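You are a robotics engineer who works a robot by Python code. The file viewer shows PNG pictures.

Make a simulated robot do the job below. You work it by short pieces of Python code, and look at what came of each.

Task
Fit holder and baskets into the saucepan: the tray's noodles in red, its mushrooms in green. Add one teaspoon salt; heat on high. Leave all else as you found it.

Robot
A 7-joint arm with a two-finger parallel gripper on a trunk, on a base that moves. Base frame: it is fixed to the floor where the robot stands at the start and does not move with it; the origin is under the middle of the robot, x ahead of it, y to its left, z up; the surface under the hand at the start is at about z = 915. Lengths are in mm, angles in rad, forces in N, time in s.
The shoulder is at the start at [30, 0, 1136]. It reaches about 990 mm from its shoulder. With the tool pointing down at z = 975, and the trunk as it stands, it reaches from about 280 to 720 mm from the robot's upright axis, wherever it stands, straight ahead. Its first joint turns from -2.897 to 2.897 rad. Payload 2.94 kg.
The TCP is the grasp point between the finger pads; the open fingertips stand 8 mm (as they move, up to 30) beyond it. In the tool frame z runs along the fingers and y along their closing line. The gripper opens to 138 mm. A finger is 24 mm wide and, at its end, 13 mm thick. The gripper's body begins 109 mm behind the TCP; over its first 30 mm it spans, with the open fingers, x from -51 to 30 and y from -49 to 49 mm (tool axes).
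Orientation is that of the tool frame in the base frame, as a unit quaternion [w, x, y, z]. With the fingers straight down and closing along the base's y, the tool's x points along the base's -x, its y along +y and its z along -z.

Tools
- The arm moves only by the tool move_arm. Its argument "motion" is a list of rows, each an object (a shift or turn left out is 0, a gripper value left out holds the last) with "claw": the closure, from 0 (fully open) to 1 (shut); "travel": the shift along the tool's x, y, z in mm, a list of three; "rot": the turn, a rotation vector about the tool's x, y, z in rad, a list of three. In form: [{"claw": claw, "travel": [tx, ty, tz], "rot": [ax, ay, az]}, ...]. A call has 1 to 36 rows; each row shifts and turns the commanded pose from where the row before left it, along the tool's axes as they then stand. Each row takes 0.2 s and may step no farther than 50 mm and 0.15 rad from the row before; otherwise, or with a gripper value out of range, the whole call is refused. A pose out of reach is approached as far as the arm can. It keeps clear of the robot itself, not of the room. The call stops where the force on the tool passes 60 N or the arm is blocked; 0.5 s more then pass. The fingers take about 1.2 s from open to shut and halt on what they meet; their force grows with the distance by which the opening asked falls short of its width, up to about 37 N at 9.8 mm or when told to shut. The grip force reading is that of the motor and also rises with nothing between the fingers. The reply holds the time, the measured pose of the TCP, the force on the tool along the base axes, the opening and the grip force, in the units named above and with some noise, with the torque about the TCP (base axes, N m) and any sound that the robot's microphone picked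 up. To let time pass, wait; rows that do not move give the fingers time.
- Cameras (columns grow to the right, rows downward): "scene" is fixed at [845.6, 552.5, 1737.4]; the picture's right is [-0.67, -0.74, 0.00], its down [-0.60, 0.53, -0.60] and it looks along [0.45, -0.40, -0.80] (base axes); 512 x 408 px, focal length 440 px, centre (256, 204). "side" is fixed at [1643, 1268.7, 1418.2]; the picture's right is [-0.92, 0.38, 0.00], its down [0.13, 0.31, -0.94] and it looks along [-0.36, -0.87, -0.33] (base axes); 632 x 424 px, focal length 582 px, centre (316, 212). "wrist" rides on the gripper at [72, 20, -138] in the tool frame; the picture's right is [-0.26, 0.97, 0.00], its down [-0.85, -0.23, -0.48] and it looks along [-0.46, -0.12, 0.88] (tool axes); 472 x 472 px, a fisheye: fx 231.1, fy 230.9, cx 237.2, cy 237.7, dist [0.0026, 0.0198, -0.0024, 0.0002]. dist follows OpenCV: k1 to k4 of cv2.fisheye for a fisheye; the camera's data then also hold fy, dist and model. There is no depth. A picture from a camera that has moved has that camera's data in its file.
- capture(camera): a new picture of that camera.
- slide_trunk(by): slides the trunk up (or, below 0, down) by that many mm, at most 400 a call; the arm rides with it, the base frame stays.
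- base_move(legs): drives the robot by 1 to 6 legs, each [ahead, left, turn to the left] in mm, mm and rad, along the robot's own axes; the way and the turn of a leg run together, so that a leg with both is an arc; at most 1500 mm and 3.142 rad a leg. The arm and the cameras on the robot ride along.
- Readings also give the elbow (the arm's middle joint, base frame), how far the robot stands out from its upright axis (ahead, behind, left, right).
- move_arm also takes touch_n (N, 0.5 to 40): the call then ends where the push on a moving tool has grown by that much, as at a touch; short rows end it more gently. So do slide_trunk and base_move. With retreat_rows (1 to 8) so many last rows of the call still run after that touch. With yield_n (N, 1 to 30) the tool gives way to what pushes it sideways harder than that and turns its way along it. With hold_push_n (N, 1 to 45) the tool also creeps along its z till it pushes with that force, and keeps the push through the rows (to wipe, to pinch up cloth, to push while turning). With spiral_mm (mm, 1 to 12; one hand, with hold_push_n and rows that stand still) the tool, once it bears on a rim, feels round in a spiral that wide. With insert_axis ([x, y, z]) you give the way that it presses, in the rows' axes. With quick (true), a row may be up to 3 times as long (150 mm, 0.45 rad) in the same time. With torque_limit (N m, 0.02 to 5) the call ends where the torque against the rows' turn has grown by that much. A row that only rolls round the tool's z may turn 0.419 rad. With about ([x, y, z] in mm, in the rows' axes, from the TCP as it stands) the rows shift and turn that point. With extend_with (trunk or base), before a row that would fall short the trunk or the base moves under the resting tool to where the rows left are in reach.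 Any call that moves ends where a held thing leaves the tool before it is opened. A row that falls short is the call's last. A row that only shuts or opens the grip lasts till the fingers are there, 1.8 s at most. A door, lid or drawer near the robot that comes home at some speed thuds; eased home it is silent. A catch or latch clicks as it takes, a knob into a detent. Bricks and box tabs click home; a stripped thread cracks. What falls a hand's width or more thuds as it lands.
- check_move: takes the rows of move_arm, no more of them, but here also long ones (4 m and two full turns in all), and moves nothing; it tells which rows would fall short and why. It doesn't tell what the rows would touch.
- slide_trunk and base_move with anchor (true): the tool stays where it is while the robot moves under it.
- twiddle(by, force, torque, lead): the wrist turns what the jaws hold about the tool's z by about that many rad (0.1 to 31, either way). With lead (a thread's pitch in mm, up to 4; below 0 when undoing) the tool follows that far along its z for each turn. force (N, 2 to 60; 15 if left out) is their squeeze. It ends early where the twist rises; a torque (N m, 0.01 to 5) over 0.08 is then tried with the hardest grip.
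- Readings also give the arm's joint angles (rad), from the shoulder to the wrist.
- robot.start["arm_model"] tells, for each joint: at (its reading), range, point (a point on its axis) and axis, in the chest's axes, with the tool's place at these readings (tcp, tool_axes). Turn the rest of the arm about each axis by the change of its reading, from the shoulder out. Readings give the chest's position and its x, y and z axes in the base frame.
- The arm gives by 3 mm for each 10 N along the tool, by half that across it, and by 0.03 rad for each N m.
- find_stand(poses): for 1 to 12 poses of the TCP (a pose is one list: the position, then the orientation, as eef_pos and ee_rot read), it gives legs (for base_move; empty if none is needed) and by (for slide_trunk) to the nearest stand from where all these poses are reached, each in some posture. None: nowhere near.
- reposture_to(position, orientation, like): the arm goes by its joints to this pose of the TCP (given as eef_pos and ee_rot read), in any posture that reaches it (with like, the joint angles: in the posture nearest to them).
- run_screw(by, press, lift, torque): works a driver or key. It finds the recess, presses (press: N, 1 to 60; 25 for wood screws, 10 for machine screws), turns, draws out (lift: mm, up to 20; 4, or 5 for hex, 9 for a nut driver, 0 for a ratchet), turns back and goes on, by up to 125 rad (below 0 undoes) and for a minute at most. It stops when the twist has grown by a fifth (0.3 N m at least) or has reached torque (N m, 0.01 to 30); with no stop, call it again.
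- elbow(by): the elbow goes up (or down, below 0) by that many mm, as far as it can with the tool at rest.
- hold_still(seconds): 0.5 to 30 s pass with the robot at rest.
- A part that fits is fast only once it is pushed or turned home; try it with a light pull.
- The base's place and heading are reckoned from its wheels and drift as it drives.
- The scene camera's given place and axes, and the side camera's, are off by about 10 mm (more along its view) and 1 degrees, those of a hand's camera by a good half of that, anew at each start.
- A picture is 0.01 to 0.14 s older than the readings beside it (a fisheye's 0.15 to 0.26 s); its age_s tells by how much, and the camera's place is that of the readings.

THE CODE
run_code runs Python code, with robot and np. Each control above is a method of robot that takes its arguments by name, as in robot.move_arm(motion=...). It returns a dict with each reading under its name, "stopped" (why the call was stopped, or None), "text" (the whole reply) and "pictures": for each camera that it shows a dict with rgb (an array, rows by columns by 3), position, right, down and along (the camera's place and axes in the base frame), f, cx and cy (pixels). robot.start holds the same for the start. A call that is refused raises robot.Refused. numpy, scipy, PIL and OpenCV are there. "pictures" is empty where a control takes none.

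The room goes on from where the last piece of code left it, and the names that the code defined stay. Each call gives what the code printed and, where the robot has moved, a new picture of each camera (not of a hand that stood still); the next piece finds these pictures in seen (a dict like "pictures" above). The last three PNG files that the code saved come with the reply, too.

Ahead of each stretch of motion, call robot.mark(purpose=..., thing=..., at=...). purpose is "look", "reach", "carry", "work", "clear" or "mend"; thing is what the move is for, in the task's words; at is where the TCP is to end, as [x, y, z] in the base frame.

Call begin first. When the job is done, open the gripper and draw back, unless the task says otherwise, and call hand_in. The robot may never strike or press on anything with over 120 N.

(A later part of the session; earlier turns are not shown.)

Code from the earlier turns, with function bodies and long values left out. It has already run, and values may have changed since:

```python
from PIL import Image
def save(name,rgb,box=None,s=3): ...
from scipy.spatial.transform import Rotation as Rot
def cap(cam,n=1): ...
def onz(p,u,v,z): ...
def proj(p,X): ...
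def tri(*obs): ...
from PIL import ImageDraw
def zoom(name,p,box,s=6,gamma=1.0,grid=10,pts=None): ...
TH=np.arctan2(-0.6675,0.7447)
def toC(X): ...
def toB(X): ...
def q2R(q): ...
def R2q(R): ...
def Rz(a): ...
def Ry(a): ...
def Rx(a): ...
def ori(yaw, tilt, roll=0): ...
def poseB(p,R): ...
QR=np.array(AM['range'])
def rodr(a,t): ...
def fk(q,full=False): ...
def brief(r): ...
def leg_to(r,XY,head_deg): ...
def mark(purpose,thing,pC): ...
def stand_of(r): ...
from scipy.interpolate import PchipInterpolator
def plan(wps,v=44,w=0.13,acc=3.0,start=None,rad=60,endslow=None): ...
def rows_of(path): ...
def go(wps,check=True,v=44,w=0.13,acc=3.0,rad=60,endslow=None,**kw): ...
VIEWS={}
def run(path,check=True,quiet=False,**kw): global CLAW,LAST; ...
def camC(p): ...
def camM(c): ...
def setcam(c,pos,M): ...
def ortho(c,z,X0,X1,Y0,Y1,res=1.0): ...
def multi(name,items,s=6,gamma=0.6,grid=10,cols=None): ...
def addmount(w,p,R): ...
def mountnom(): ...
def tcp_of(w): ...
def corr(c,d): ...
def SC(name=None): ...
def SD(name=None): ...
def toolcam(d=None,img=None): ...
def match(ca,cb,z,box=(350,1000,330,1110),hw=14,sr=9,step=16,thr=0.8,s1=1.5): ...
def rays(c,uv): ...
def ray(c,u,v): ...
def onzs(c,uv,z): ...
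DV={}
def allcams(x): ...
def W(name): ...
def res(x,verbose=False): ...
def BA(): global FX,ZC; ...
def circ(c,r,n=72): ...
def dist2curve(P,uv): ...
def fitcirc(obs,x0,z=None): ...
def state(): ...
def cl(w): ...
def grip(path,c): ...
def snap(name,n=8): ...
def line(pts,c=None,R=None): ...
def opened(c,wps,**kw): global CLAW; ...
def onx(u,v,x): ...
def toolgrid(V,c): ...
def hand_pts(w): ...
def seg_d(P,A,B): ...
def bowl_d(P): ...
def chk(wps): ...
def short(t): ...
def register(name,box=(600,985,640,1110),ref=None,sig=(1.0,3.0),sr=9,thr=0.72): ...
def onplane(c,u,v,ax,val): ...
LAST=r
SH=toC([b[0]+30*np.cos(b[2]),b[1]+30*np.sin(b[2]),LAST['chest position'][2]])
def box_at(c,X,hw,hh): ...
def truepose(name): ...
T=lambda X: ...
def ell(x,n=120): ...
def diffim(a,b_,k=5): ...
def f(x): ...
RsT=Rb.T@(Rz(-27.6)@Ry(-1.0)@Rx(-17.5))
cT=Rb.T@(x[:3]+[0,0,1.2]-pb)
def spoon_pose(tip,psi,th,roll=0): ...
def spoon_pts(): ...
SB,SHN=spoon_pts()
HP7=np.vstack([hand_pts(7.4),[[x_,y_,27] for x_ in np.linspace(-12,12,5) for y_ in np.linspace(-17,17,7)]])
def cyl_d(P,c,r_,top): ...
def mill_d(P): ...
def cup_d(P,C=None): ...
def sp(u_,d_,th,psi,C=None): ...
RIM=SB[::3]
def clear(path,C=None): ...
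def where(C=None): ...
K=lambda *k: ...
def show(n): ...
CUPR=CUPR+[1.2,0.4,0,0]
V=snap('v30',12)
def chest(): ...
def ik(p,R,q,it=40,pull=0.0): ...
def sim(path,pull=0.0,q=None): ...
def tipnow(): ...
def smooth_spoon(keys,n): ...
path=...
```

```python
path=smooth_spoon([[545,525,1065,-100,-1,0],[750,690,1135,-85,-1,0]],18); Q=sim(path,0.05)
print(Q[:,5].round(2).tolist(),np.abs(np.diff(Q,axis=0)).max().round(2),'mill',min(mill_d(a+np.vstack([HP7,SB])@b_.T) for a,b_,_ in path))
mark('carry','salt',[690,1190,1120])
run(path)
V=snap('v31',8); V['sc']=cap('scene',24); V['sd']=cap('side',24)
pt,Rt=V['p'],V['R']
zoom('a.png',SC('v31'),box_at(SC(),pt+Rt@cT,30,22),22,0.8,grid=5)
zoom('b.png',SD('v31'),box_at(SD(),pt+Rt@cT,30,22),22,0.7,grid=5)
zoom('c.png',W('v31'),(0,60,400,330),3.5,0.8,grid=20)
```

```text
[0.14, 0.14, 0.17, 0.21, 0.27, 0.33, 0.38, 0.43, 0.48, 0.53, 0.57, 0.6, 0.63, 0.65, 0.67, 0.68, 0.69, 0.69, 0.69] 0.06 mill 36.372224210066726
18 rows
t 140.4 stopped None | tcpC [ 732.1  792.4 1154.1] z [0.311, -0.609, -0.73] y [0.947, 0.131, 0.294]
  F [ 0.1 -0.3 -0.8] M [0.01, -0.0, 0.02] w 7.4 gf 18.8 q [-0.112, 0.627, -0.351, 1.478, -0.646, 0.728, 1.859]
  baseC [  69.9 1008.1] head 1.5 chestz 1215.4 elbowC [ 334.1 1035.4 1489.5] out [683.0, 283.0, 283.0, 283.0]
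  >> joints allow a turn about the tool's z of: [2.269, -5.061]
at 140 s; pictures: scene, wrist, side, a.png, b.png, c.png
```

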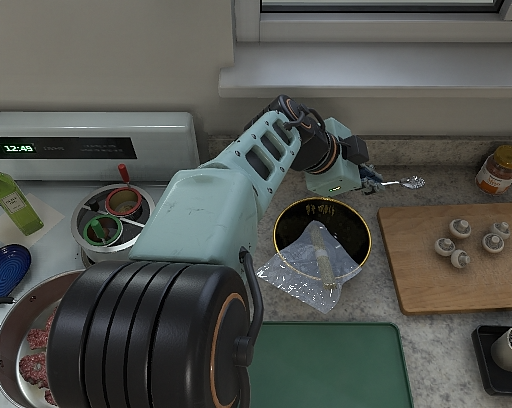

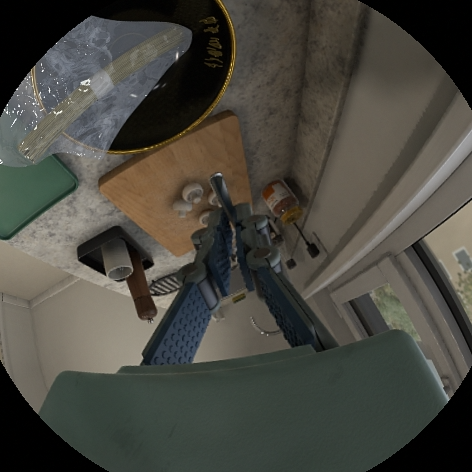

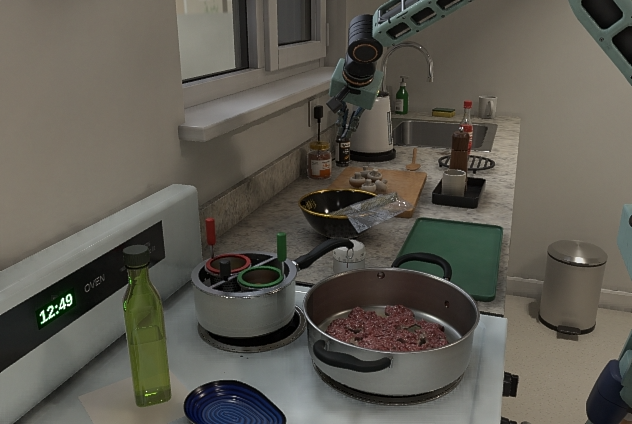

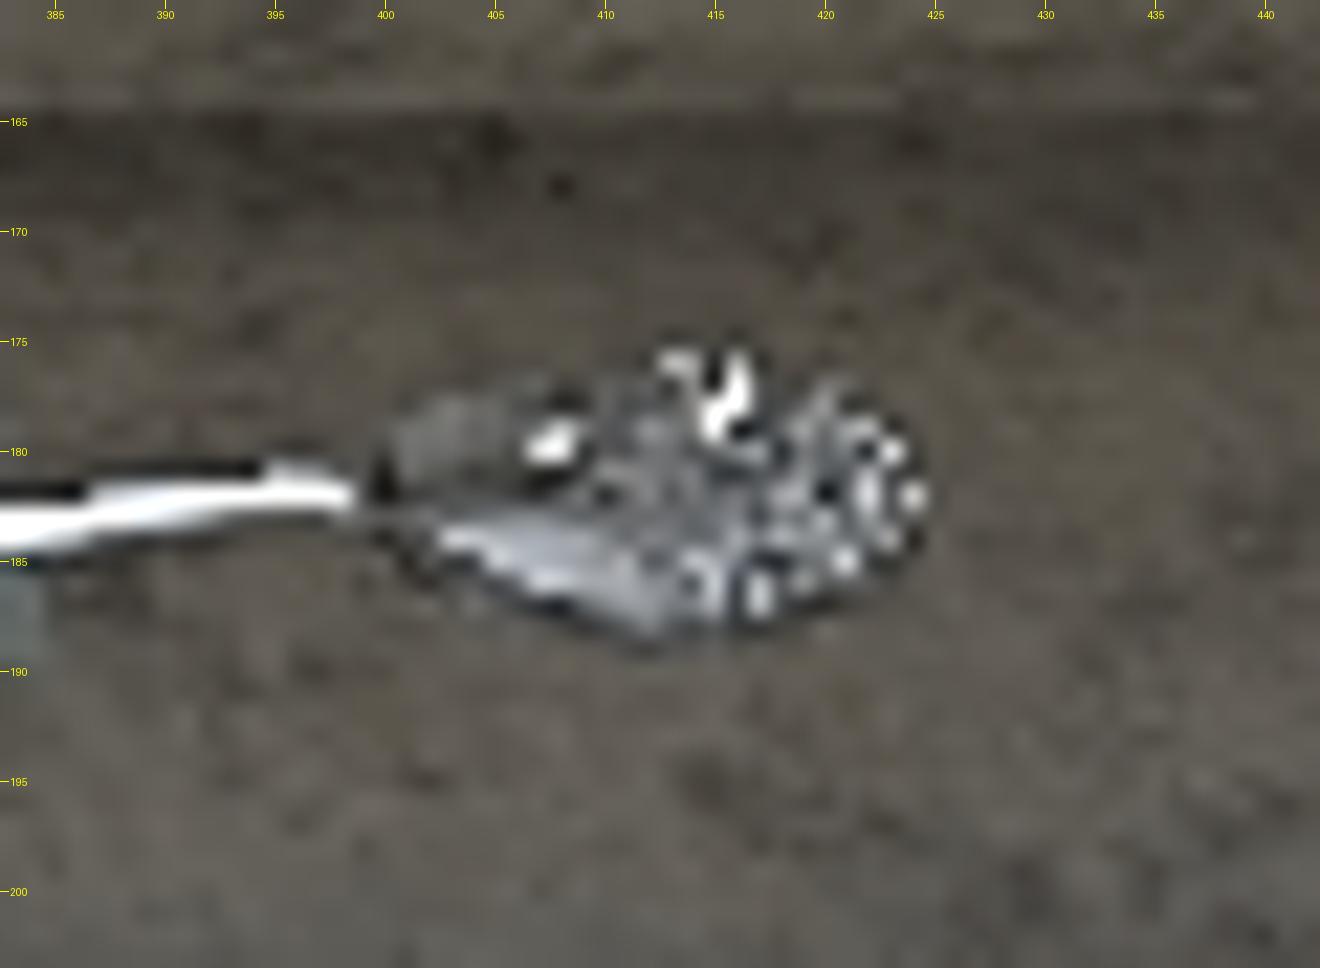

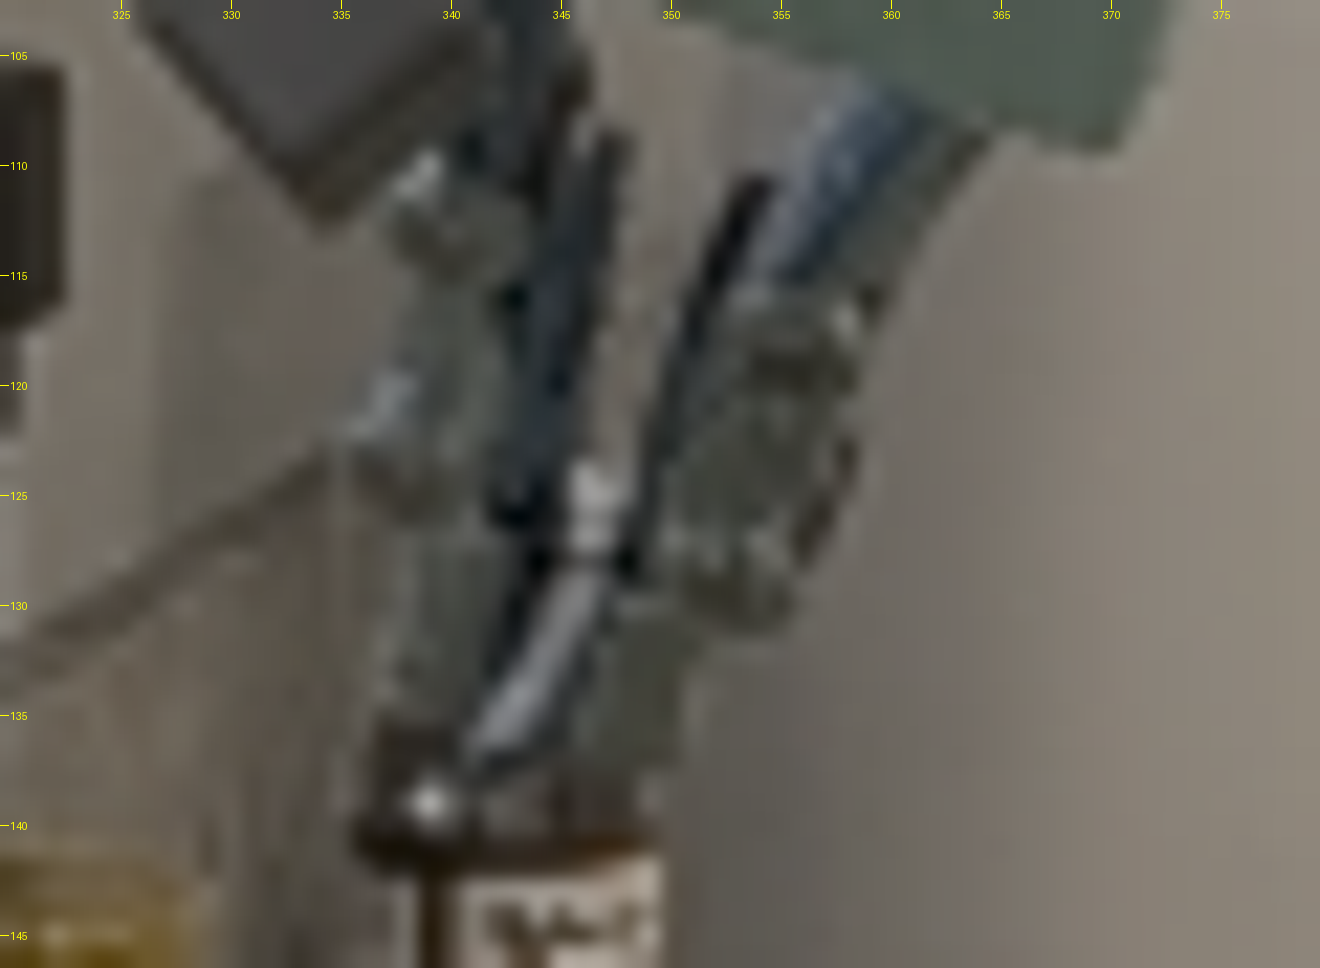

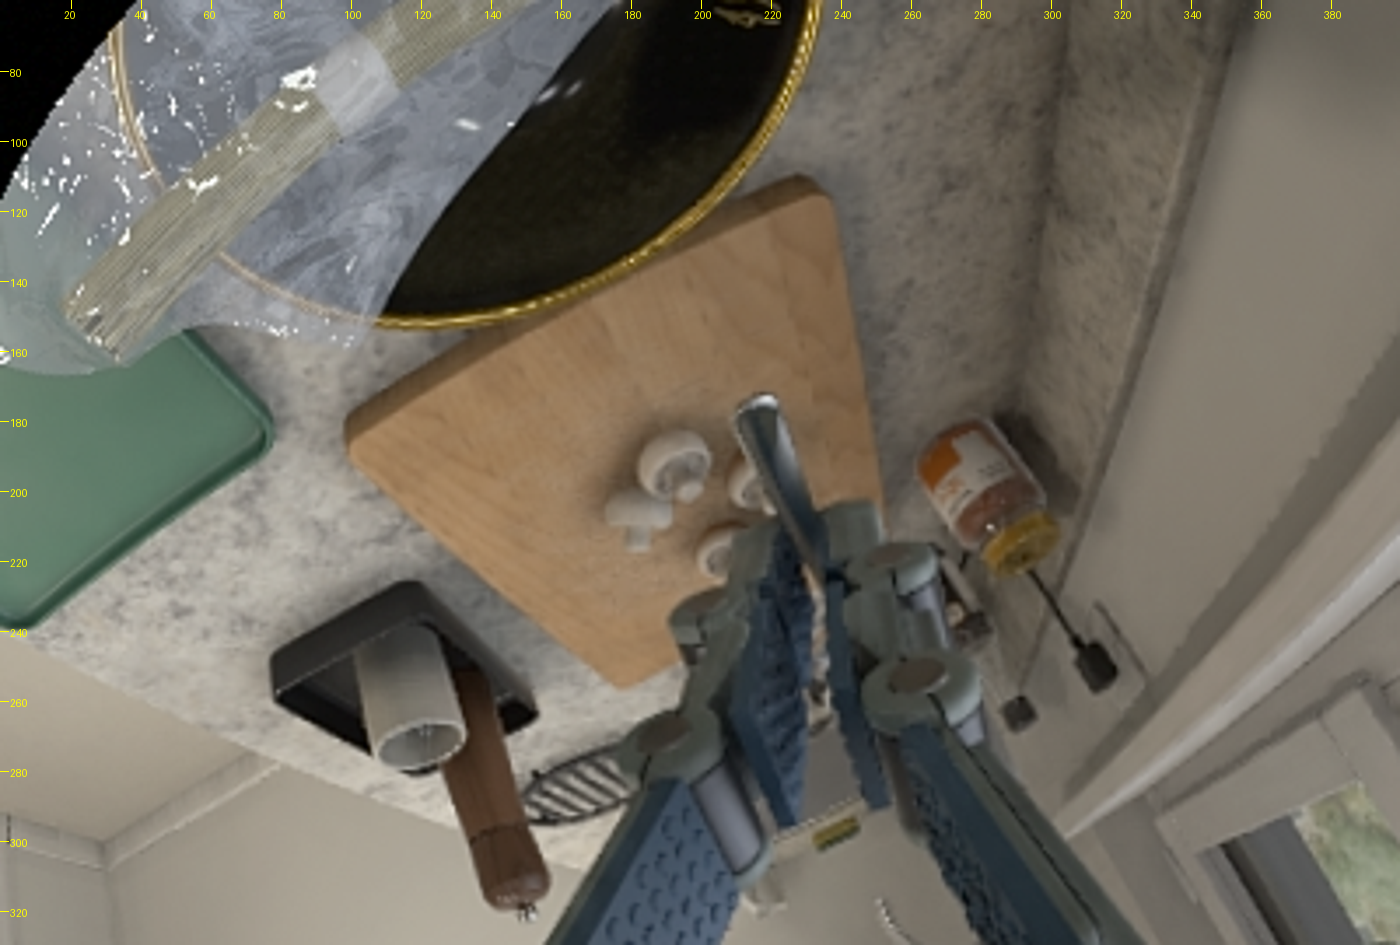

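```python
scp=SC('v28')
o=ortho(scp,1007,660,850,1180,1380,0.2); im=Image.fromarray((255*(o/255.)**0.7).astype(np.uint8)); d=ImageDraw.Draw(im)
SEC=np.array([755.0,1226.5,1007])
for P_ in circ(SEC,17,36): X=(1380-P_[1])*5;Y=(850-P_[0])*5; d.ellipse([X-2,Y-2,X+2,Y+2],fill=(255,0,255))
im.save('a.png')
GH=tri((SC(),94.3,222.3),(SD(),281.3,233.6))[0]; RH=np.array([821.5,1260.1,1080.7]); KN=np.array([765.6,1317.2,1038]); print(GH)
print('pan handle',tri((SC(),144,244),(SD(),297,264))[0],tri((SC(),168,255),(SD(),326,242))[0],tri((SC(),180,265),(SD(),340,240))[0])
FRY,e=fitcirc([(SC(),[(88,269.5),(120,278),(140,305),(145,330),(130,375),(40,284),(0,325)]),(SD(),[(304,303),(380,268),(479,315),(400,352)])],[490,1310,1010,135]); print('fry',FRY,e)
def pan_d(P):
    r_=np.linalg.norm(P[:,:2]-SEC[:2],axis=1)
    top=np.hypot(np.maximum(17-r_,0),np.maximum(P[:,2]-1009,0))
    return dict(green=cyl_d(P,GH,7.5,1081).min(),red=cyl_d(P,RH,7.5,1081).min(),knob=cyl_d(P,KN,9,1039).min(),top=top.min(),ph=(seg_d(P,[700,1208,998],[645,1140,1014])-12).min())
POUR=[(5,1034,-10,-1),(5,1023,-10,14),(4,1016,-12,28),(3,1012,-18,42),(2,1009,-40,55),(1,1008,-65,68),(1,1008,-85,82)]
ALL=np.vstack([HP7,SB,SHN]); p,R=state()
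def pourkey(f_,z,psi,th): t=SEC+[1,1,0]+Rz(psi)@[f_,0,0]; return [t[0],t[1],z,psi,th,0]
for k in POUR:
    a=pourkey(*k); p_,R_=spoon_pose(a[:3],*a[3:]); print(k,{n:round(v) for n,v in pan_d(p_-[1,1,0]+ALL@R_.T).items()},round(np.linalg.norm(p_-272*R_[:,2]-SH)))
path=smooth_spoon([[790,980,1125,-45,-1,0],[768,1185,1085,-14,-1,0],pourkey(5,1040,-10,-1)],28); Q=sim(path,0.05)
print(Q[:,5].round(2).tolist(),np.abs(np.diff(Q,axis=0)).max().round(2))
print([round(min(pan_d(a+ALL@b_.T).values())) for a,b_,_ in path]); run(path,check='only');
```

```text
[ 685.1 1280.5 1082.2]
pan handle [ 690.2 1208.8  998.9] [ 655.9 1153.3 1021.1] [ 637.7 1129.1 1017.6]
fry [ 505.8 1301.2 1004.6  125.3] 1.11
(5, 1034, -10, -1) {'green': 18, 'red': 62, 'knob': 69, 'top': 12, 'ph': 30} 421
(5, 1023, -10, 14) {'green': 17, 'red': 62, 'knob': 69, 'top': 11, 'ph': 29} 481
(4, 1016, -12, 28) {'green': 13, 'red': 62, 'knob': 68, 'top': 8, 'ph': 30} 551
(3, 1012, -18, 42) {'green': 10, 'red': 62, 'knob': 66, 'top': 8, 'ph': 34} 621
(2, 1009, -40, 55) {'green': 20, 'red': 59, 'knob': 62, 'top': 8, 'ph': 37} 659
(1, 1008, -65, 68) {'green': 37, 'red': 53, 'knob': 64, 'top': 10, 'ph': 39} 650
(1, 1008, -85, 82) {'green': 58, 'red': 51, 'knob': 71, 'top': 10, 'ph': 40} 604
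[0.72, 0.72, 0.71, 0.7, 0.68, 0.67, 0.65, 0.62, 0.59, 0.56, 0.53, 0.5, 0.46, 0.42, 0.38, 0.34, 0.29, 0.23, 0.18, 0.12, 0.07, 0.03, -0.0, -0.03, -0.07, -0.1, -0.12, -0.13, -0.13] 0.07
[113, 113, 113, 113, 113, 113, 113, 112, 112, 111, 110, 109, 107, 106, 104, 102, 99, 94, 85, 75, 67, 61, 49, 38, 30, 24, 20, 18, 17]
28 every row is in reach
at 140 s; pictures: scene, wrist, side, a.png
```

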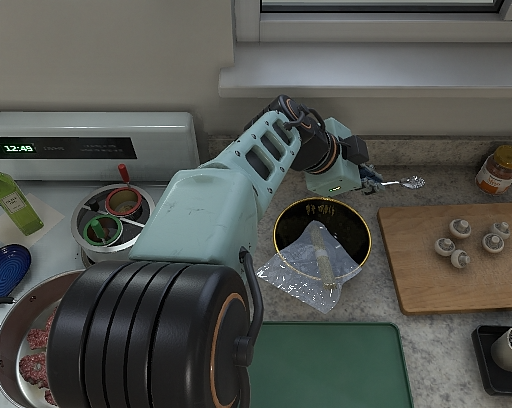

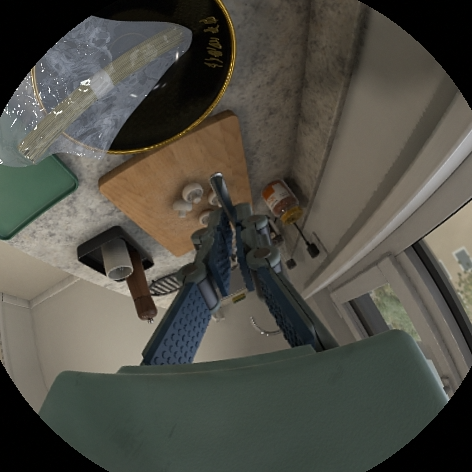

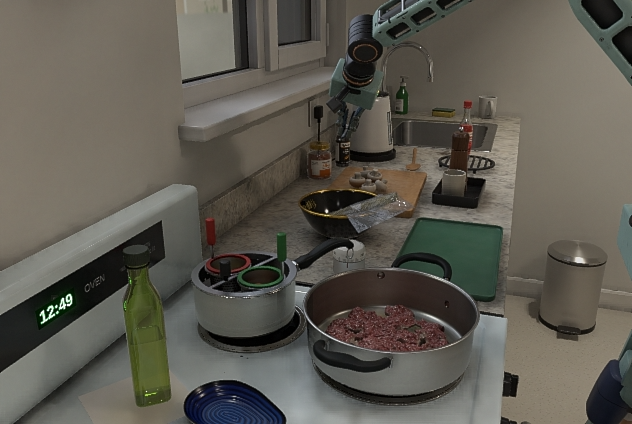

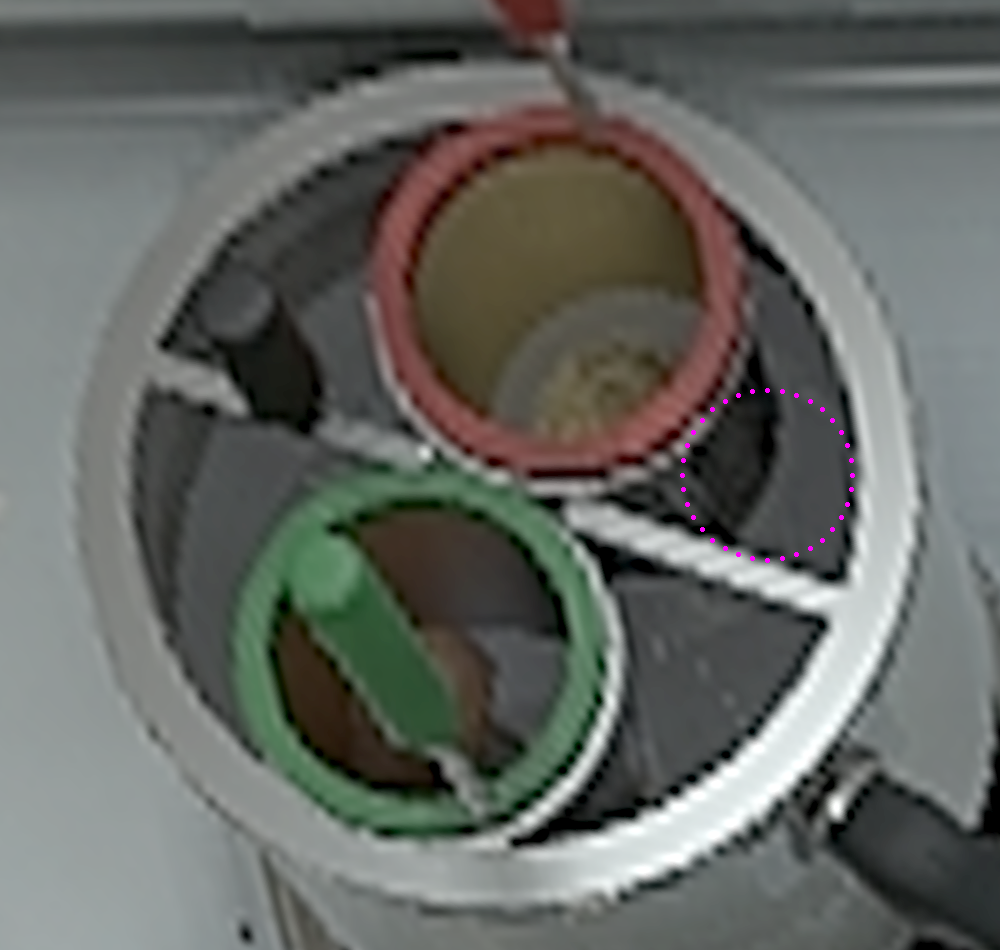

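```python
for ps,zc in ((5,1170),(12,1170),(12,1200)):
    path=smooth_spoon([[800,950,zc,-35,0,0],[785,1160,zc-50,ps-5,2,0],pourkey(5,1040,ps,3)],30); Q=sim(path,0.05)
    print(ps,zc,'q6',Q[::2,5].round(2).tolist(),'q5',Q[::3,4].round(1).tolist(),np.abs(np.diff(Q,axis=0)).max().round(2),'clear',round(min(min(pan_d(a+ALL@b_.T).values()) for a,b_,_ in path)))
POUR=[(5,1036,12,3),(5,1024,12,15),(4,1016,10,28),(3,1012,0,41),(2,1009,-28,53),(1,1008,-56,67),(1,1008,-75,82)]
for k in POUR:
    a=pourkey(*k); p_,R_=spoon_pose(a[:3],*a[3:]); print(k,{n:round(v) for n,v in pan_d(p_-[1,1,0]+ALL@R_.T).items()},round(np.linalg.norm(p_-272*R_[:,2]-SH)))
```

```text
5 1170 q6 [0.72, 0.71, 0.67, 0.62, 0.55, 0.48, 0.4, 0.32, 0.25, 0.21, 0.19, 0.17, 0.11, 0.05, 0.0, -0.01] q5 [-0.6, -0.6, -0.7, -0.7, -0.6, -0.5, -0.1, 0.0, 0.0, 0.0, 0.0] 0.21 clear 24
12 1170 q6 [0.72, 0.71, 0.68, 0.63, 0.57, 0.49, 0.41, 0.32, 0.24, 0.22, 0.23, 0.22, 0.17, 0.11, 0.06, 0.04] q5 [-0.6, -0.6, -0.7, -0.7, -0.7, -0.5, 0.0, 0.2, 0.2, 0.2, 0.1] 0.29 clear 22
12 1200 q6 [0.72, 0.71, 0.69, 0.65, 0.6, 0.54, 0.47, 0.39, 0.31, 0.31, 0.33, 0.3, 0.22, 0.13, 0.06, 0.04] q5 [-0.6, -0.6, -0.6, -0.7, -0.6, -0.3, 0.2, 0.4, 0.4, 0.4, 0.3] 0.32 clear 22
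(5, 1036, 12, 3) {'green': 48, 'red': 62, 'knob': 74, 'top': 20, 'ph': 18} 433
(5, 1024, 12, 15) {'green': 47, 'red': 62, 'knob': 74, 'top': 12, 'ph': 25} 493
(4, 1016, 10, 28) {'green': 43, 'red': 63, 'knob': 74, 'top': 8, 'ph': 28} 564
(3, 1012, 0, 41) {'green': 29, 'red': 64, 'knob': 71, 'top': 7, 'ph': 32} 630
(2, 1009, -28, 53) {'green': 21, 'red': 61, 'knob': 64, 'top': 7, 'ph': 36} 665
(1, 1008, -56, 67) {'green': 34, 'red': 55, 'knob': 64, 'top': 10, 'ph': 39} 667
(1, 1008, -75, 82) {'green': 57, 'red': 53, 'knob': 71, 'top': 10, 'ph': 40} 637
at 140 s; pictures: none, as the robot has not moved
```

```python
path=smooth_spoon([[800,950,1175,-38,0,0],[785,1160,1130,-2,1,0],pourkey(5,1050,5,2)],32)
mark('carry','salt',path[-1][0])
run(path); print(tipnow())
V=snap('v32',8); V['sc']=cap('scene',8); V['sd']=cap('side',32); DV['v32']=np.zeros(6)
pt,Rt=V['p'],V['R']
bx=box_at(SD(),pt+Rt@cT,30,20)
multi('a.png',[(SD('v32'),bx),(SD('v32'),bx,proj(SD(),pt+RIM@Rt.T))],20,0.7,grid=5,cols=1)
zoom('b.png',diffim(V['sd'],VIEWS['v31']['sd'],1.2),bx,22,1,grid=5)
zoom('c.png',W('v32'),(130,140,380,310),5,0.7,grid=20,pts=proj(W('v32'),circ(SEC+[1,1,0],17,24)))
```

```text
32 rows
t 147.1 stopped None | tcpC [ 659.8 1211.4 1074.2] z [0.579, 0.305, -0.756] y [-0.113, 0.948, 0.296]
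  F [-0.5 -0.7 -0.6] M [0.01, 0.01, -0.01] w 7.4 gf 18.4 q [0.049, 0.436, 0.353, 2.053, -0.283, -0.024, 0.517]
  baseC [  70.  1008.1] head 1.5 chestz 1215.4 elbowC [ 277.5 1021.7 1528.1] out [626.0, 283.0, 283.0, 283.0]
  >> joints allow a turn about the tool's z of: [4.363, -4.887]
(array([ 762.3, 1227.6, 1050.3]), array([ 5.1,  1.7, -0.1]))
at 147 s; pictures: scene, wrist, side, a.png, b.png, c.png
```

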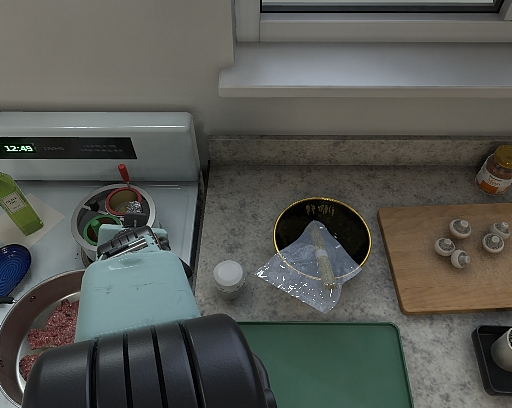

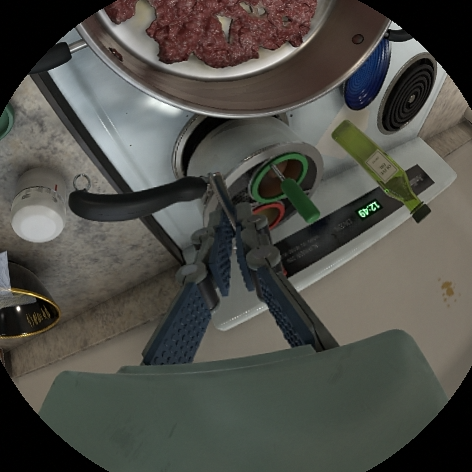

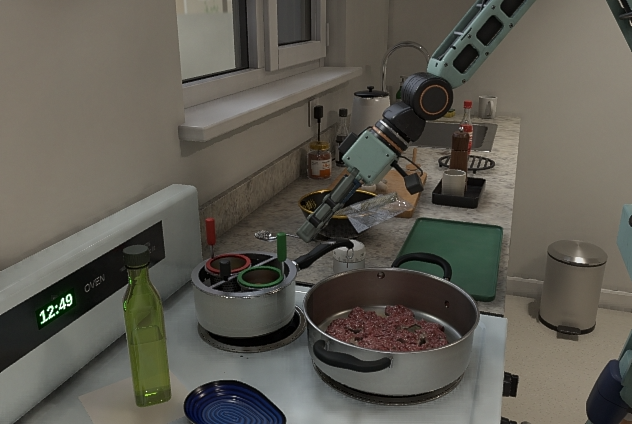

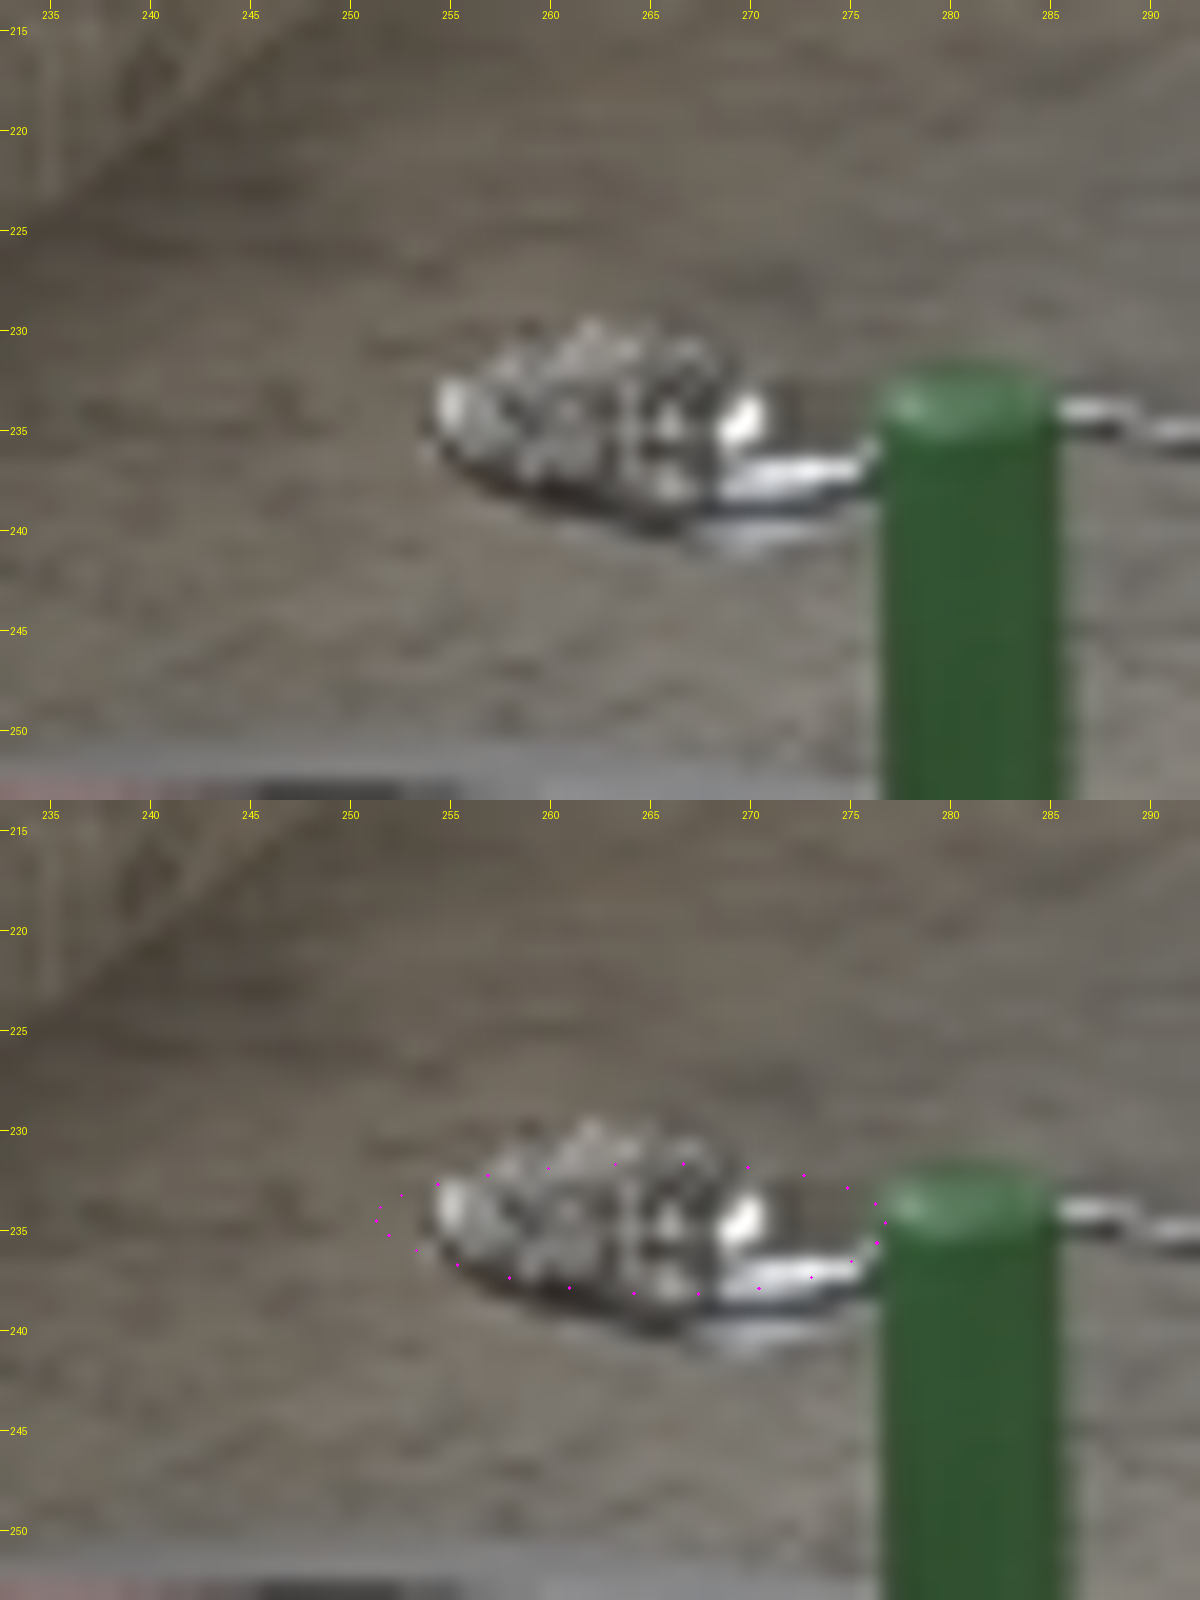

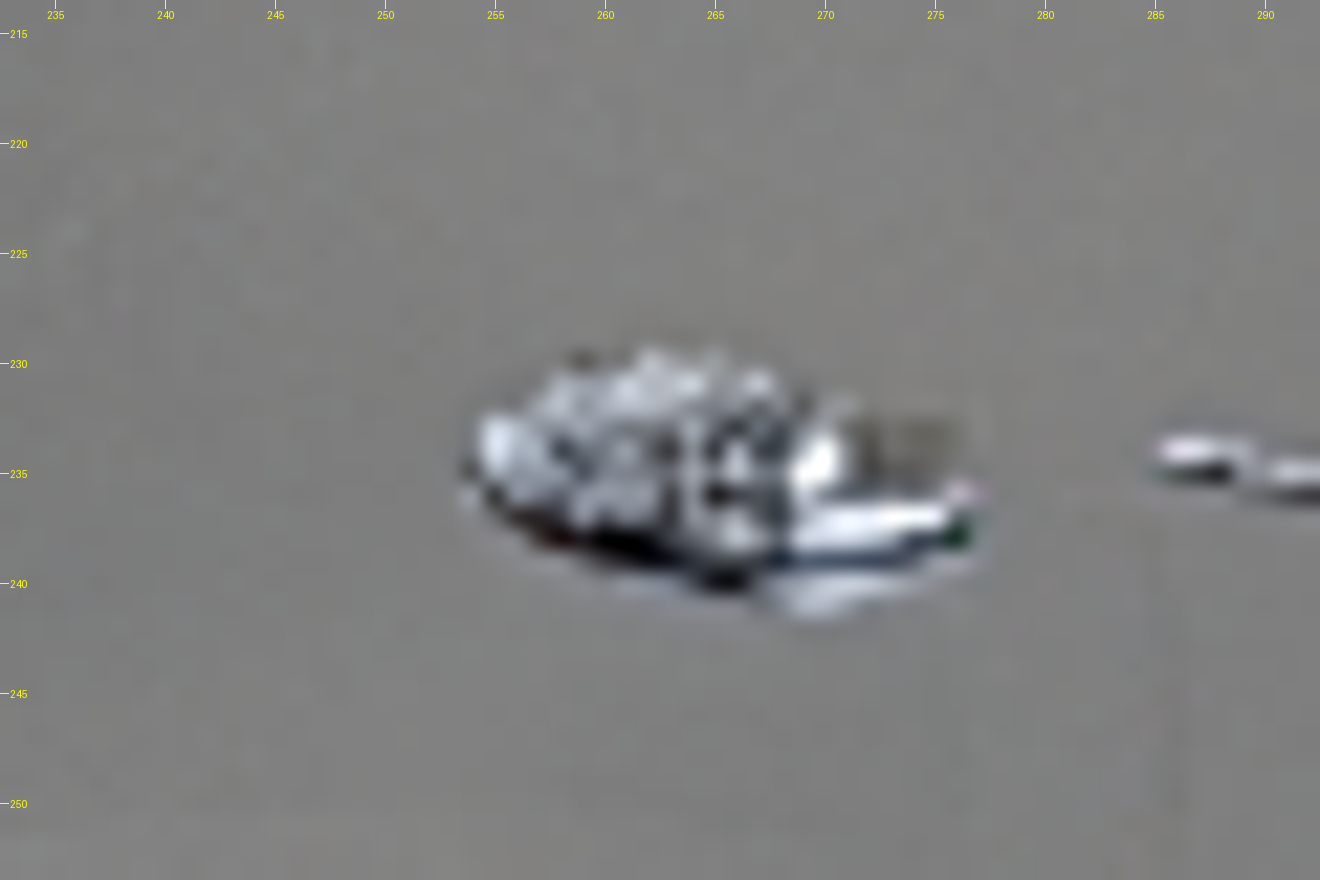

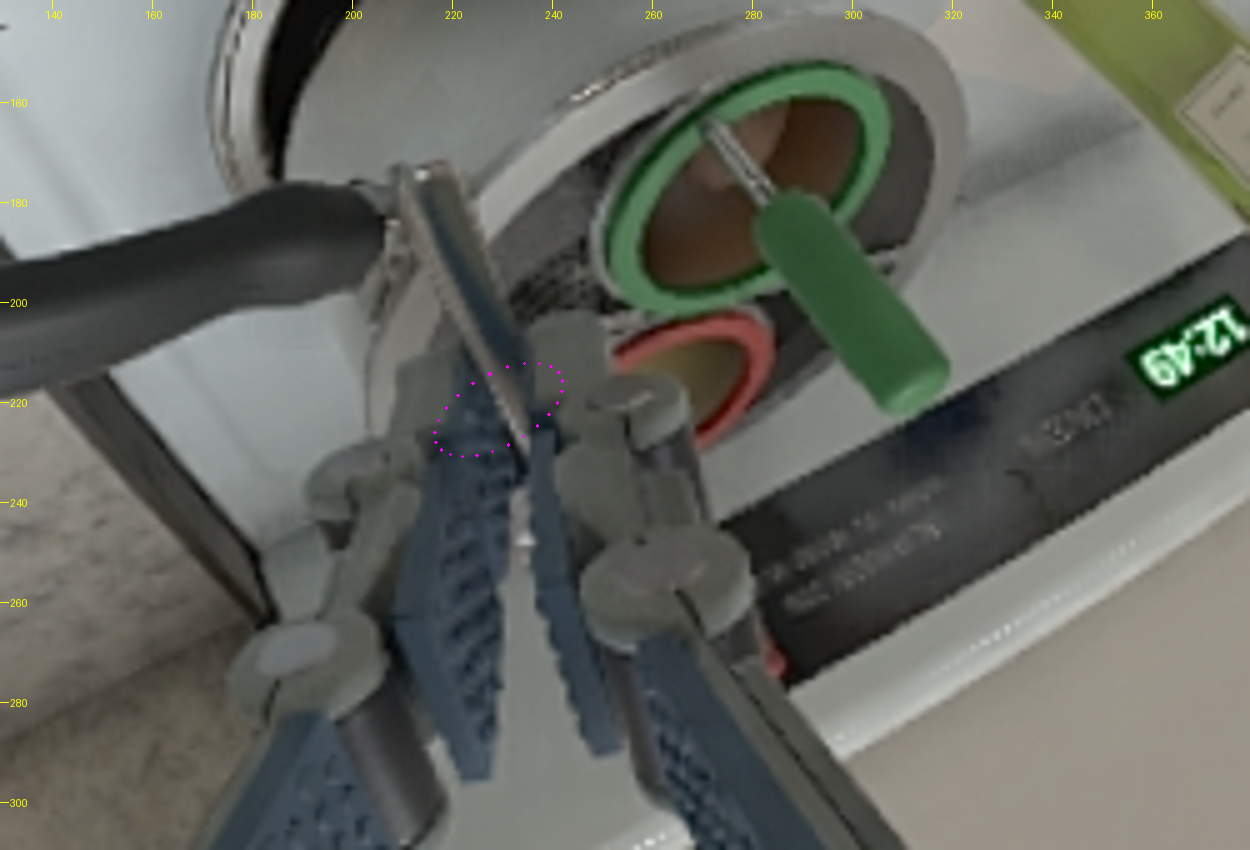

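```python
def sframe(name):
    V=VIEWS[name]; return V['p']+V['R']@cT,V['R']@RsT
def ray_s(c,uv,name):
    o,d=ray(c,*uv); c0,Rs=sframe(name); return Rs.T@(o-c0),Rs.T@d
o,d=ray(toolcam(),234,252.3); o=RsT.T@(o-cT); d=RsT.T@d; print('wrist top',[(o+d*(xx-o[0])/d[0]).round(1).tolist() for xx in (0,7,14)])
o,d=ray_s(SD(),(346.3-1.4,123.4-0.5),'v31'); print('side31 top',[(o+d*(xx-o[0])/d[0]).round(1).tolist() for xx in (0,7,14)])
for uv in [(255,232.3),(258,230.7),(262,229.4),(265,229.8),(267,230.4),(269,232)]:
    o,d=ray_s(SD(),np.array(uv)-[2,0.8],'v32'); print(uv,[(o+d*(yy-o[1])/d[1]).round(1).tolist() for yy in (0,-7)])
VIEWS['v32']['sc']=cap('scene',32); VIEWS['v32']['w']['rgb']=cap('wrist',32)['rgb']
V=VIEWS['v32'];V1=VIEWS['v31']
b1=box_at(SC(),sframe('v32')[0],18,15);b2=box_at(SC(),sframe('v31')[0],18,15)
multi('a.png',[(SC('v32'),b1),(SC('v32'),b1,proj(SC(),V['p']+RIM@V['R'].T)),(SC('v31'),b2,proj(SC(),V1['p']+RIM@V1['R'].T)),(W('v32'),(216,228,252,258),proj(toolcam(),RIM))],19,0.7,grid=5,cols=2)
multi('b.png',[(W('v28'),(220,245,256,280)),(W('v29'),(220,245,256,280)),(W('v2'),(176,240,212,275)),(W('v26'),(76,200,112,235))],18,0.8,grid=5,cols=2)
```

```text
wrist top [[0.0, -12.1, 0.4], [7.0, -12.1, -2.3], [14.0, -12.1, -5.0]]
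side31 top [[0.0, 13.9, 6.2], [7.0, 15.4, 4.6], [14.0, 16.9, 3.1]]
(255, 232.3) [[19.0, 0.0, 4.5], [21.9, -7.0, 1.6]]
(258, 230.7) [[13.4, 0.0, 7.8], [16.3, -7.0, 4.9]]
(262, 229.4) [[6.1, 0.0, 10.6], [8.9, -7.0, 7.7]]
(265, 229.8) [[0.8, 0.0, 10.3], [3.6, -7.0, 7.4]]
(267, 230.4) [[-2.6, 0.0, 9.4], [0.1, -7.0, 6.5]]
(269, 232) [[-6.0, 0.0, 6.8], [-3.3, -7.0, 3.9]]
at 147 s; pictures: a.png, b.png
```

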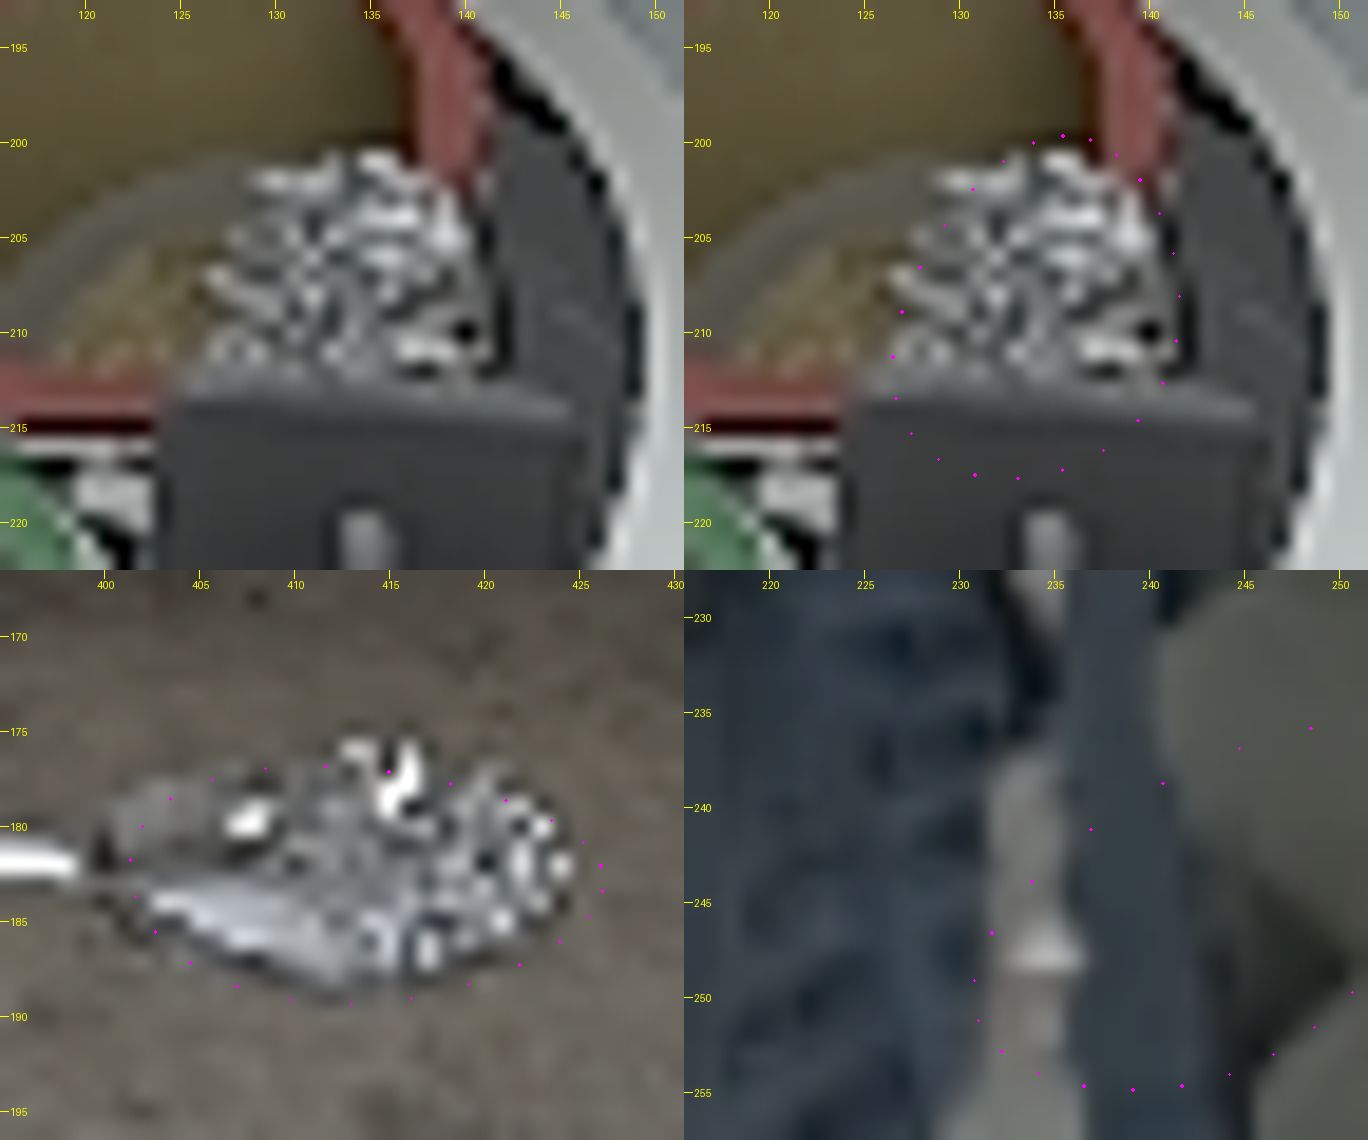

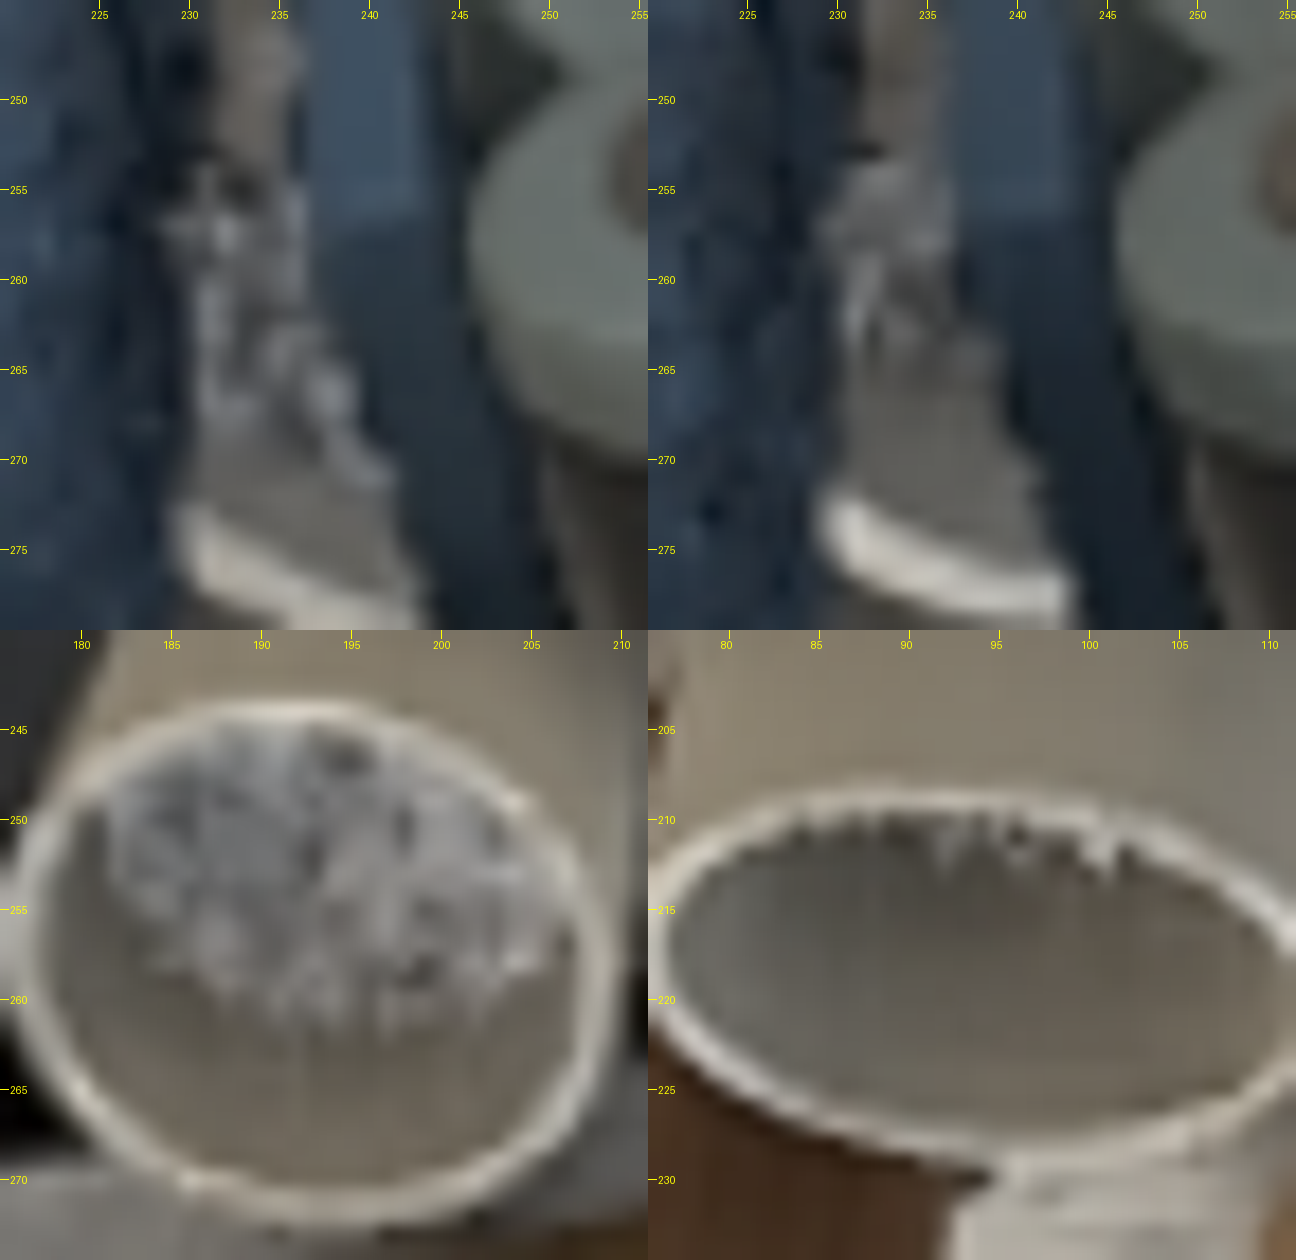

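```python
cT=cT-2.5*RsT[:,0]; SB,SHN=spoon_pts(); RIM=SB[::3]; ALL=np.vstack([HP7,SB,SHN])
POUR=[(5,1029,5,8),(4,1019,5,19),(3,1014,5,30),(2,1011,-2,42),(1,1009,-26,53),(0,1008,-52,66),(0,1008,-72,84)]
t0,e0=tipnow(); A=np.array([np.r_[t0,e0]]+[pourkey(*k) for k in POUR]); tt=[0,4,8,12,17,23,29,35]
cs=PchipInterpolator(np.r_[-1,tt,36],np.vstack([A[0],A,A[-1]]))
path=[(*state(),1)]+[(*spoon_pose(a[:3],*a[3:]),1) for a in cs(np.arange(1,37))]
print([round(min(pan_d(a-[1,1,0]+ALL@b_.T).values())) for a,b_,_ in path]); print(max(np.linalg.norm(r_['rot']) for r_ in rows_of(path)),max(np.linalg.norm(a-272*b_[:,2]-SH) for a,b_,_ in path))
mark('work','salt',path[-1][0])
run(path); print(tipnow())
V=snap('v33',16); V['sc']=cap('scene',16); V['sd']=cap('side',24); DV['v33']=np.zeros(6)
zoom('a.png',SD('v33'),(185,195,325,305),10,0.7)
zoom('b.png',SC('v33'),(60,155,190,275),9,0.7)
zoom('c.png',W('v33'),(130,120,380,340),5.5,0.7,grid=20)
```

```text
[33, 31, 26, 19, 15, 12, 11, 9, 8, 7, 7, 7, 6, 6, 6, 6, 6, 6, 6, 6, 6, 7, 7, 7, 7, 7, 8, 8, 8, 9, 9, 10, 10, 10, 10, 10, 10]
0.10219704339701152 674.2135056282051
36 rows
t 154.3 stopped None | tcpC [ 751.6 1215.  1112. ] z [0.034, 0.715, -0.698] y [0.998, 0.017, 0.067]
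  F [-0.2  0.1  0.5] M [0.02, 0.01, 0.01] w 7.4 gf 18.4 q [0.279, 0.991, 0.559, 1.033, 0.368, 1.126, 1.435]
  baseC [  70.  1008.1] head 1.5 chestz 1215.0 elbowC [ 408.3  951.  1387.6] out [733.0, 283.0, 283.0, 283.0]
  >> joints allow a turn about the tool's z of: [1.745, -5.061]
(array([ 754.5, 1227.4, 1008. ]), array([-73.6,  84.2,  -1.5]))
at 154 s; pictures: scene, wrist, side, a.png, b.png, c.png
```

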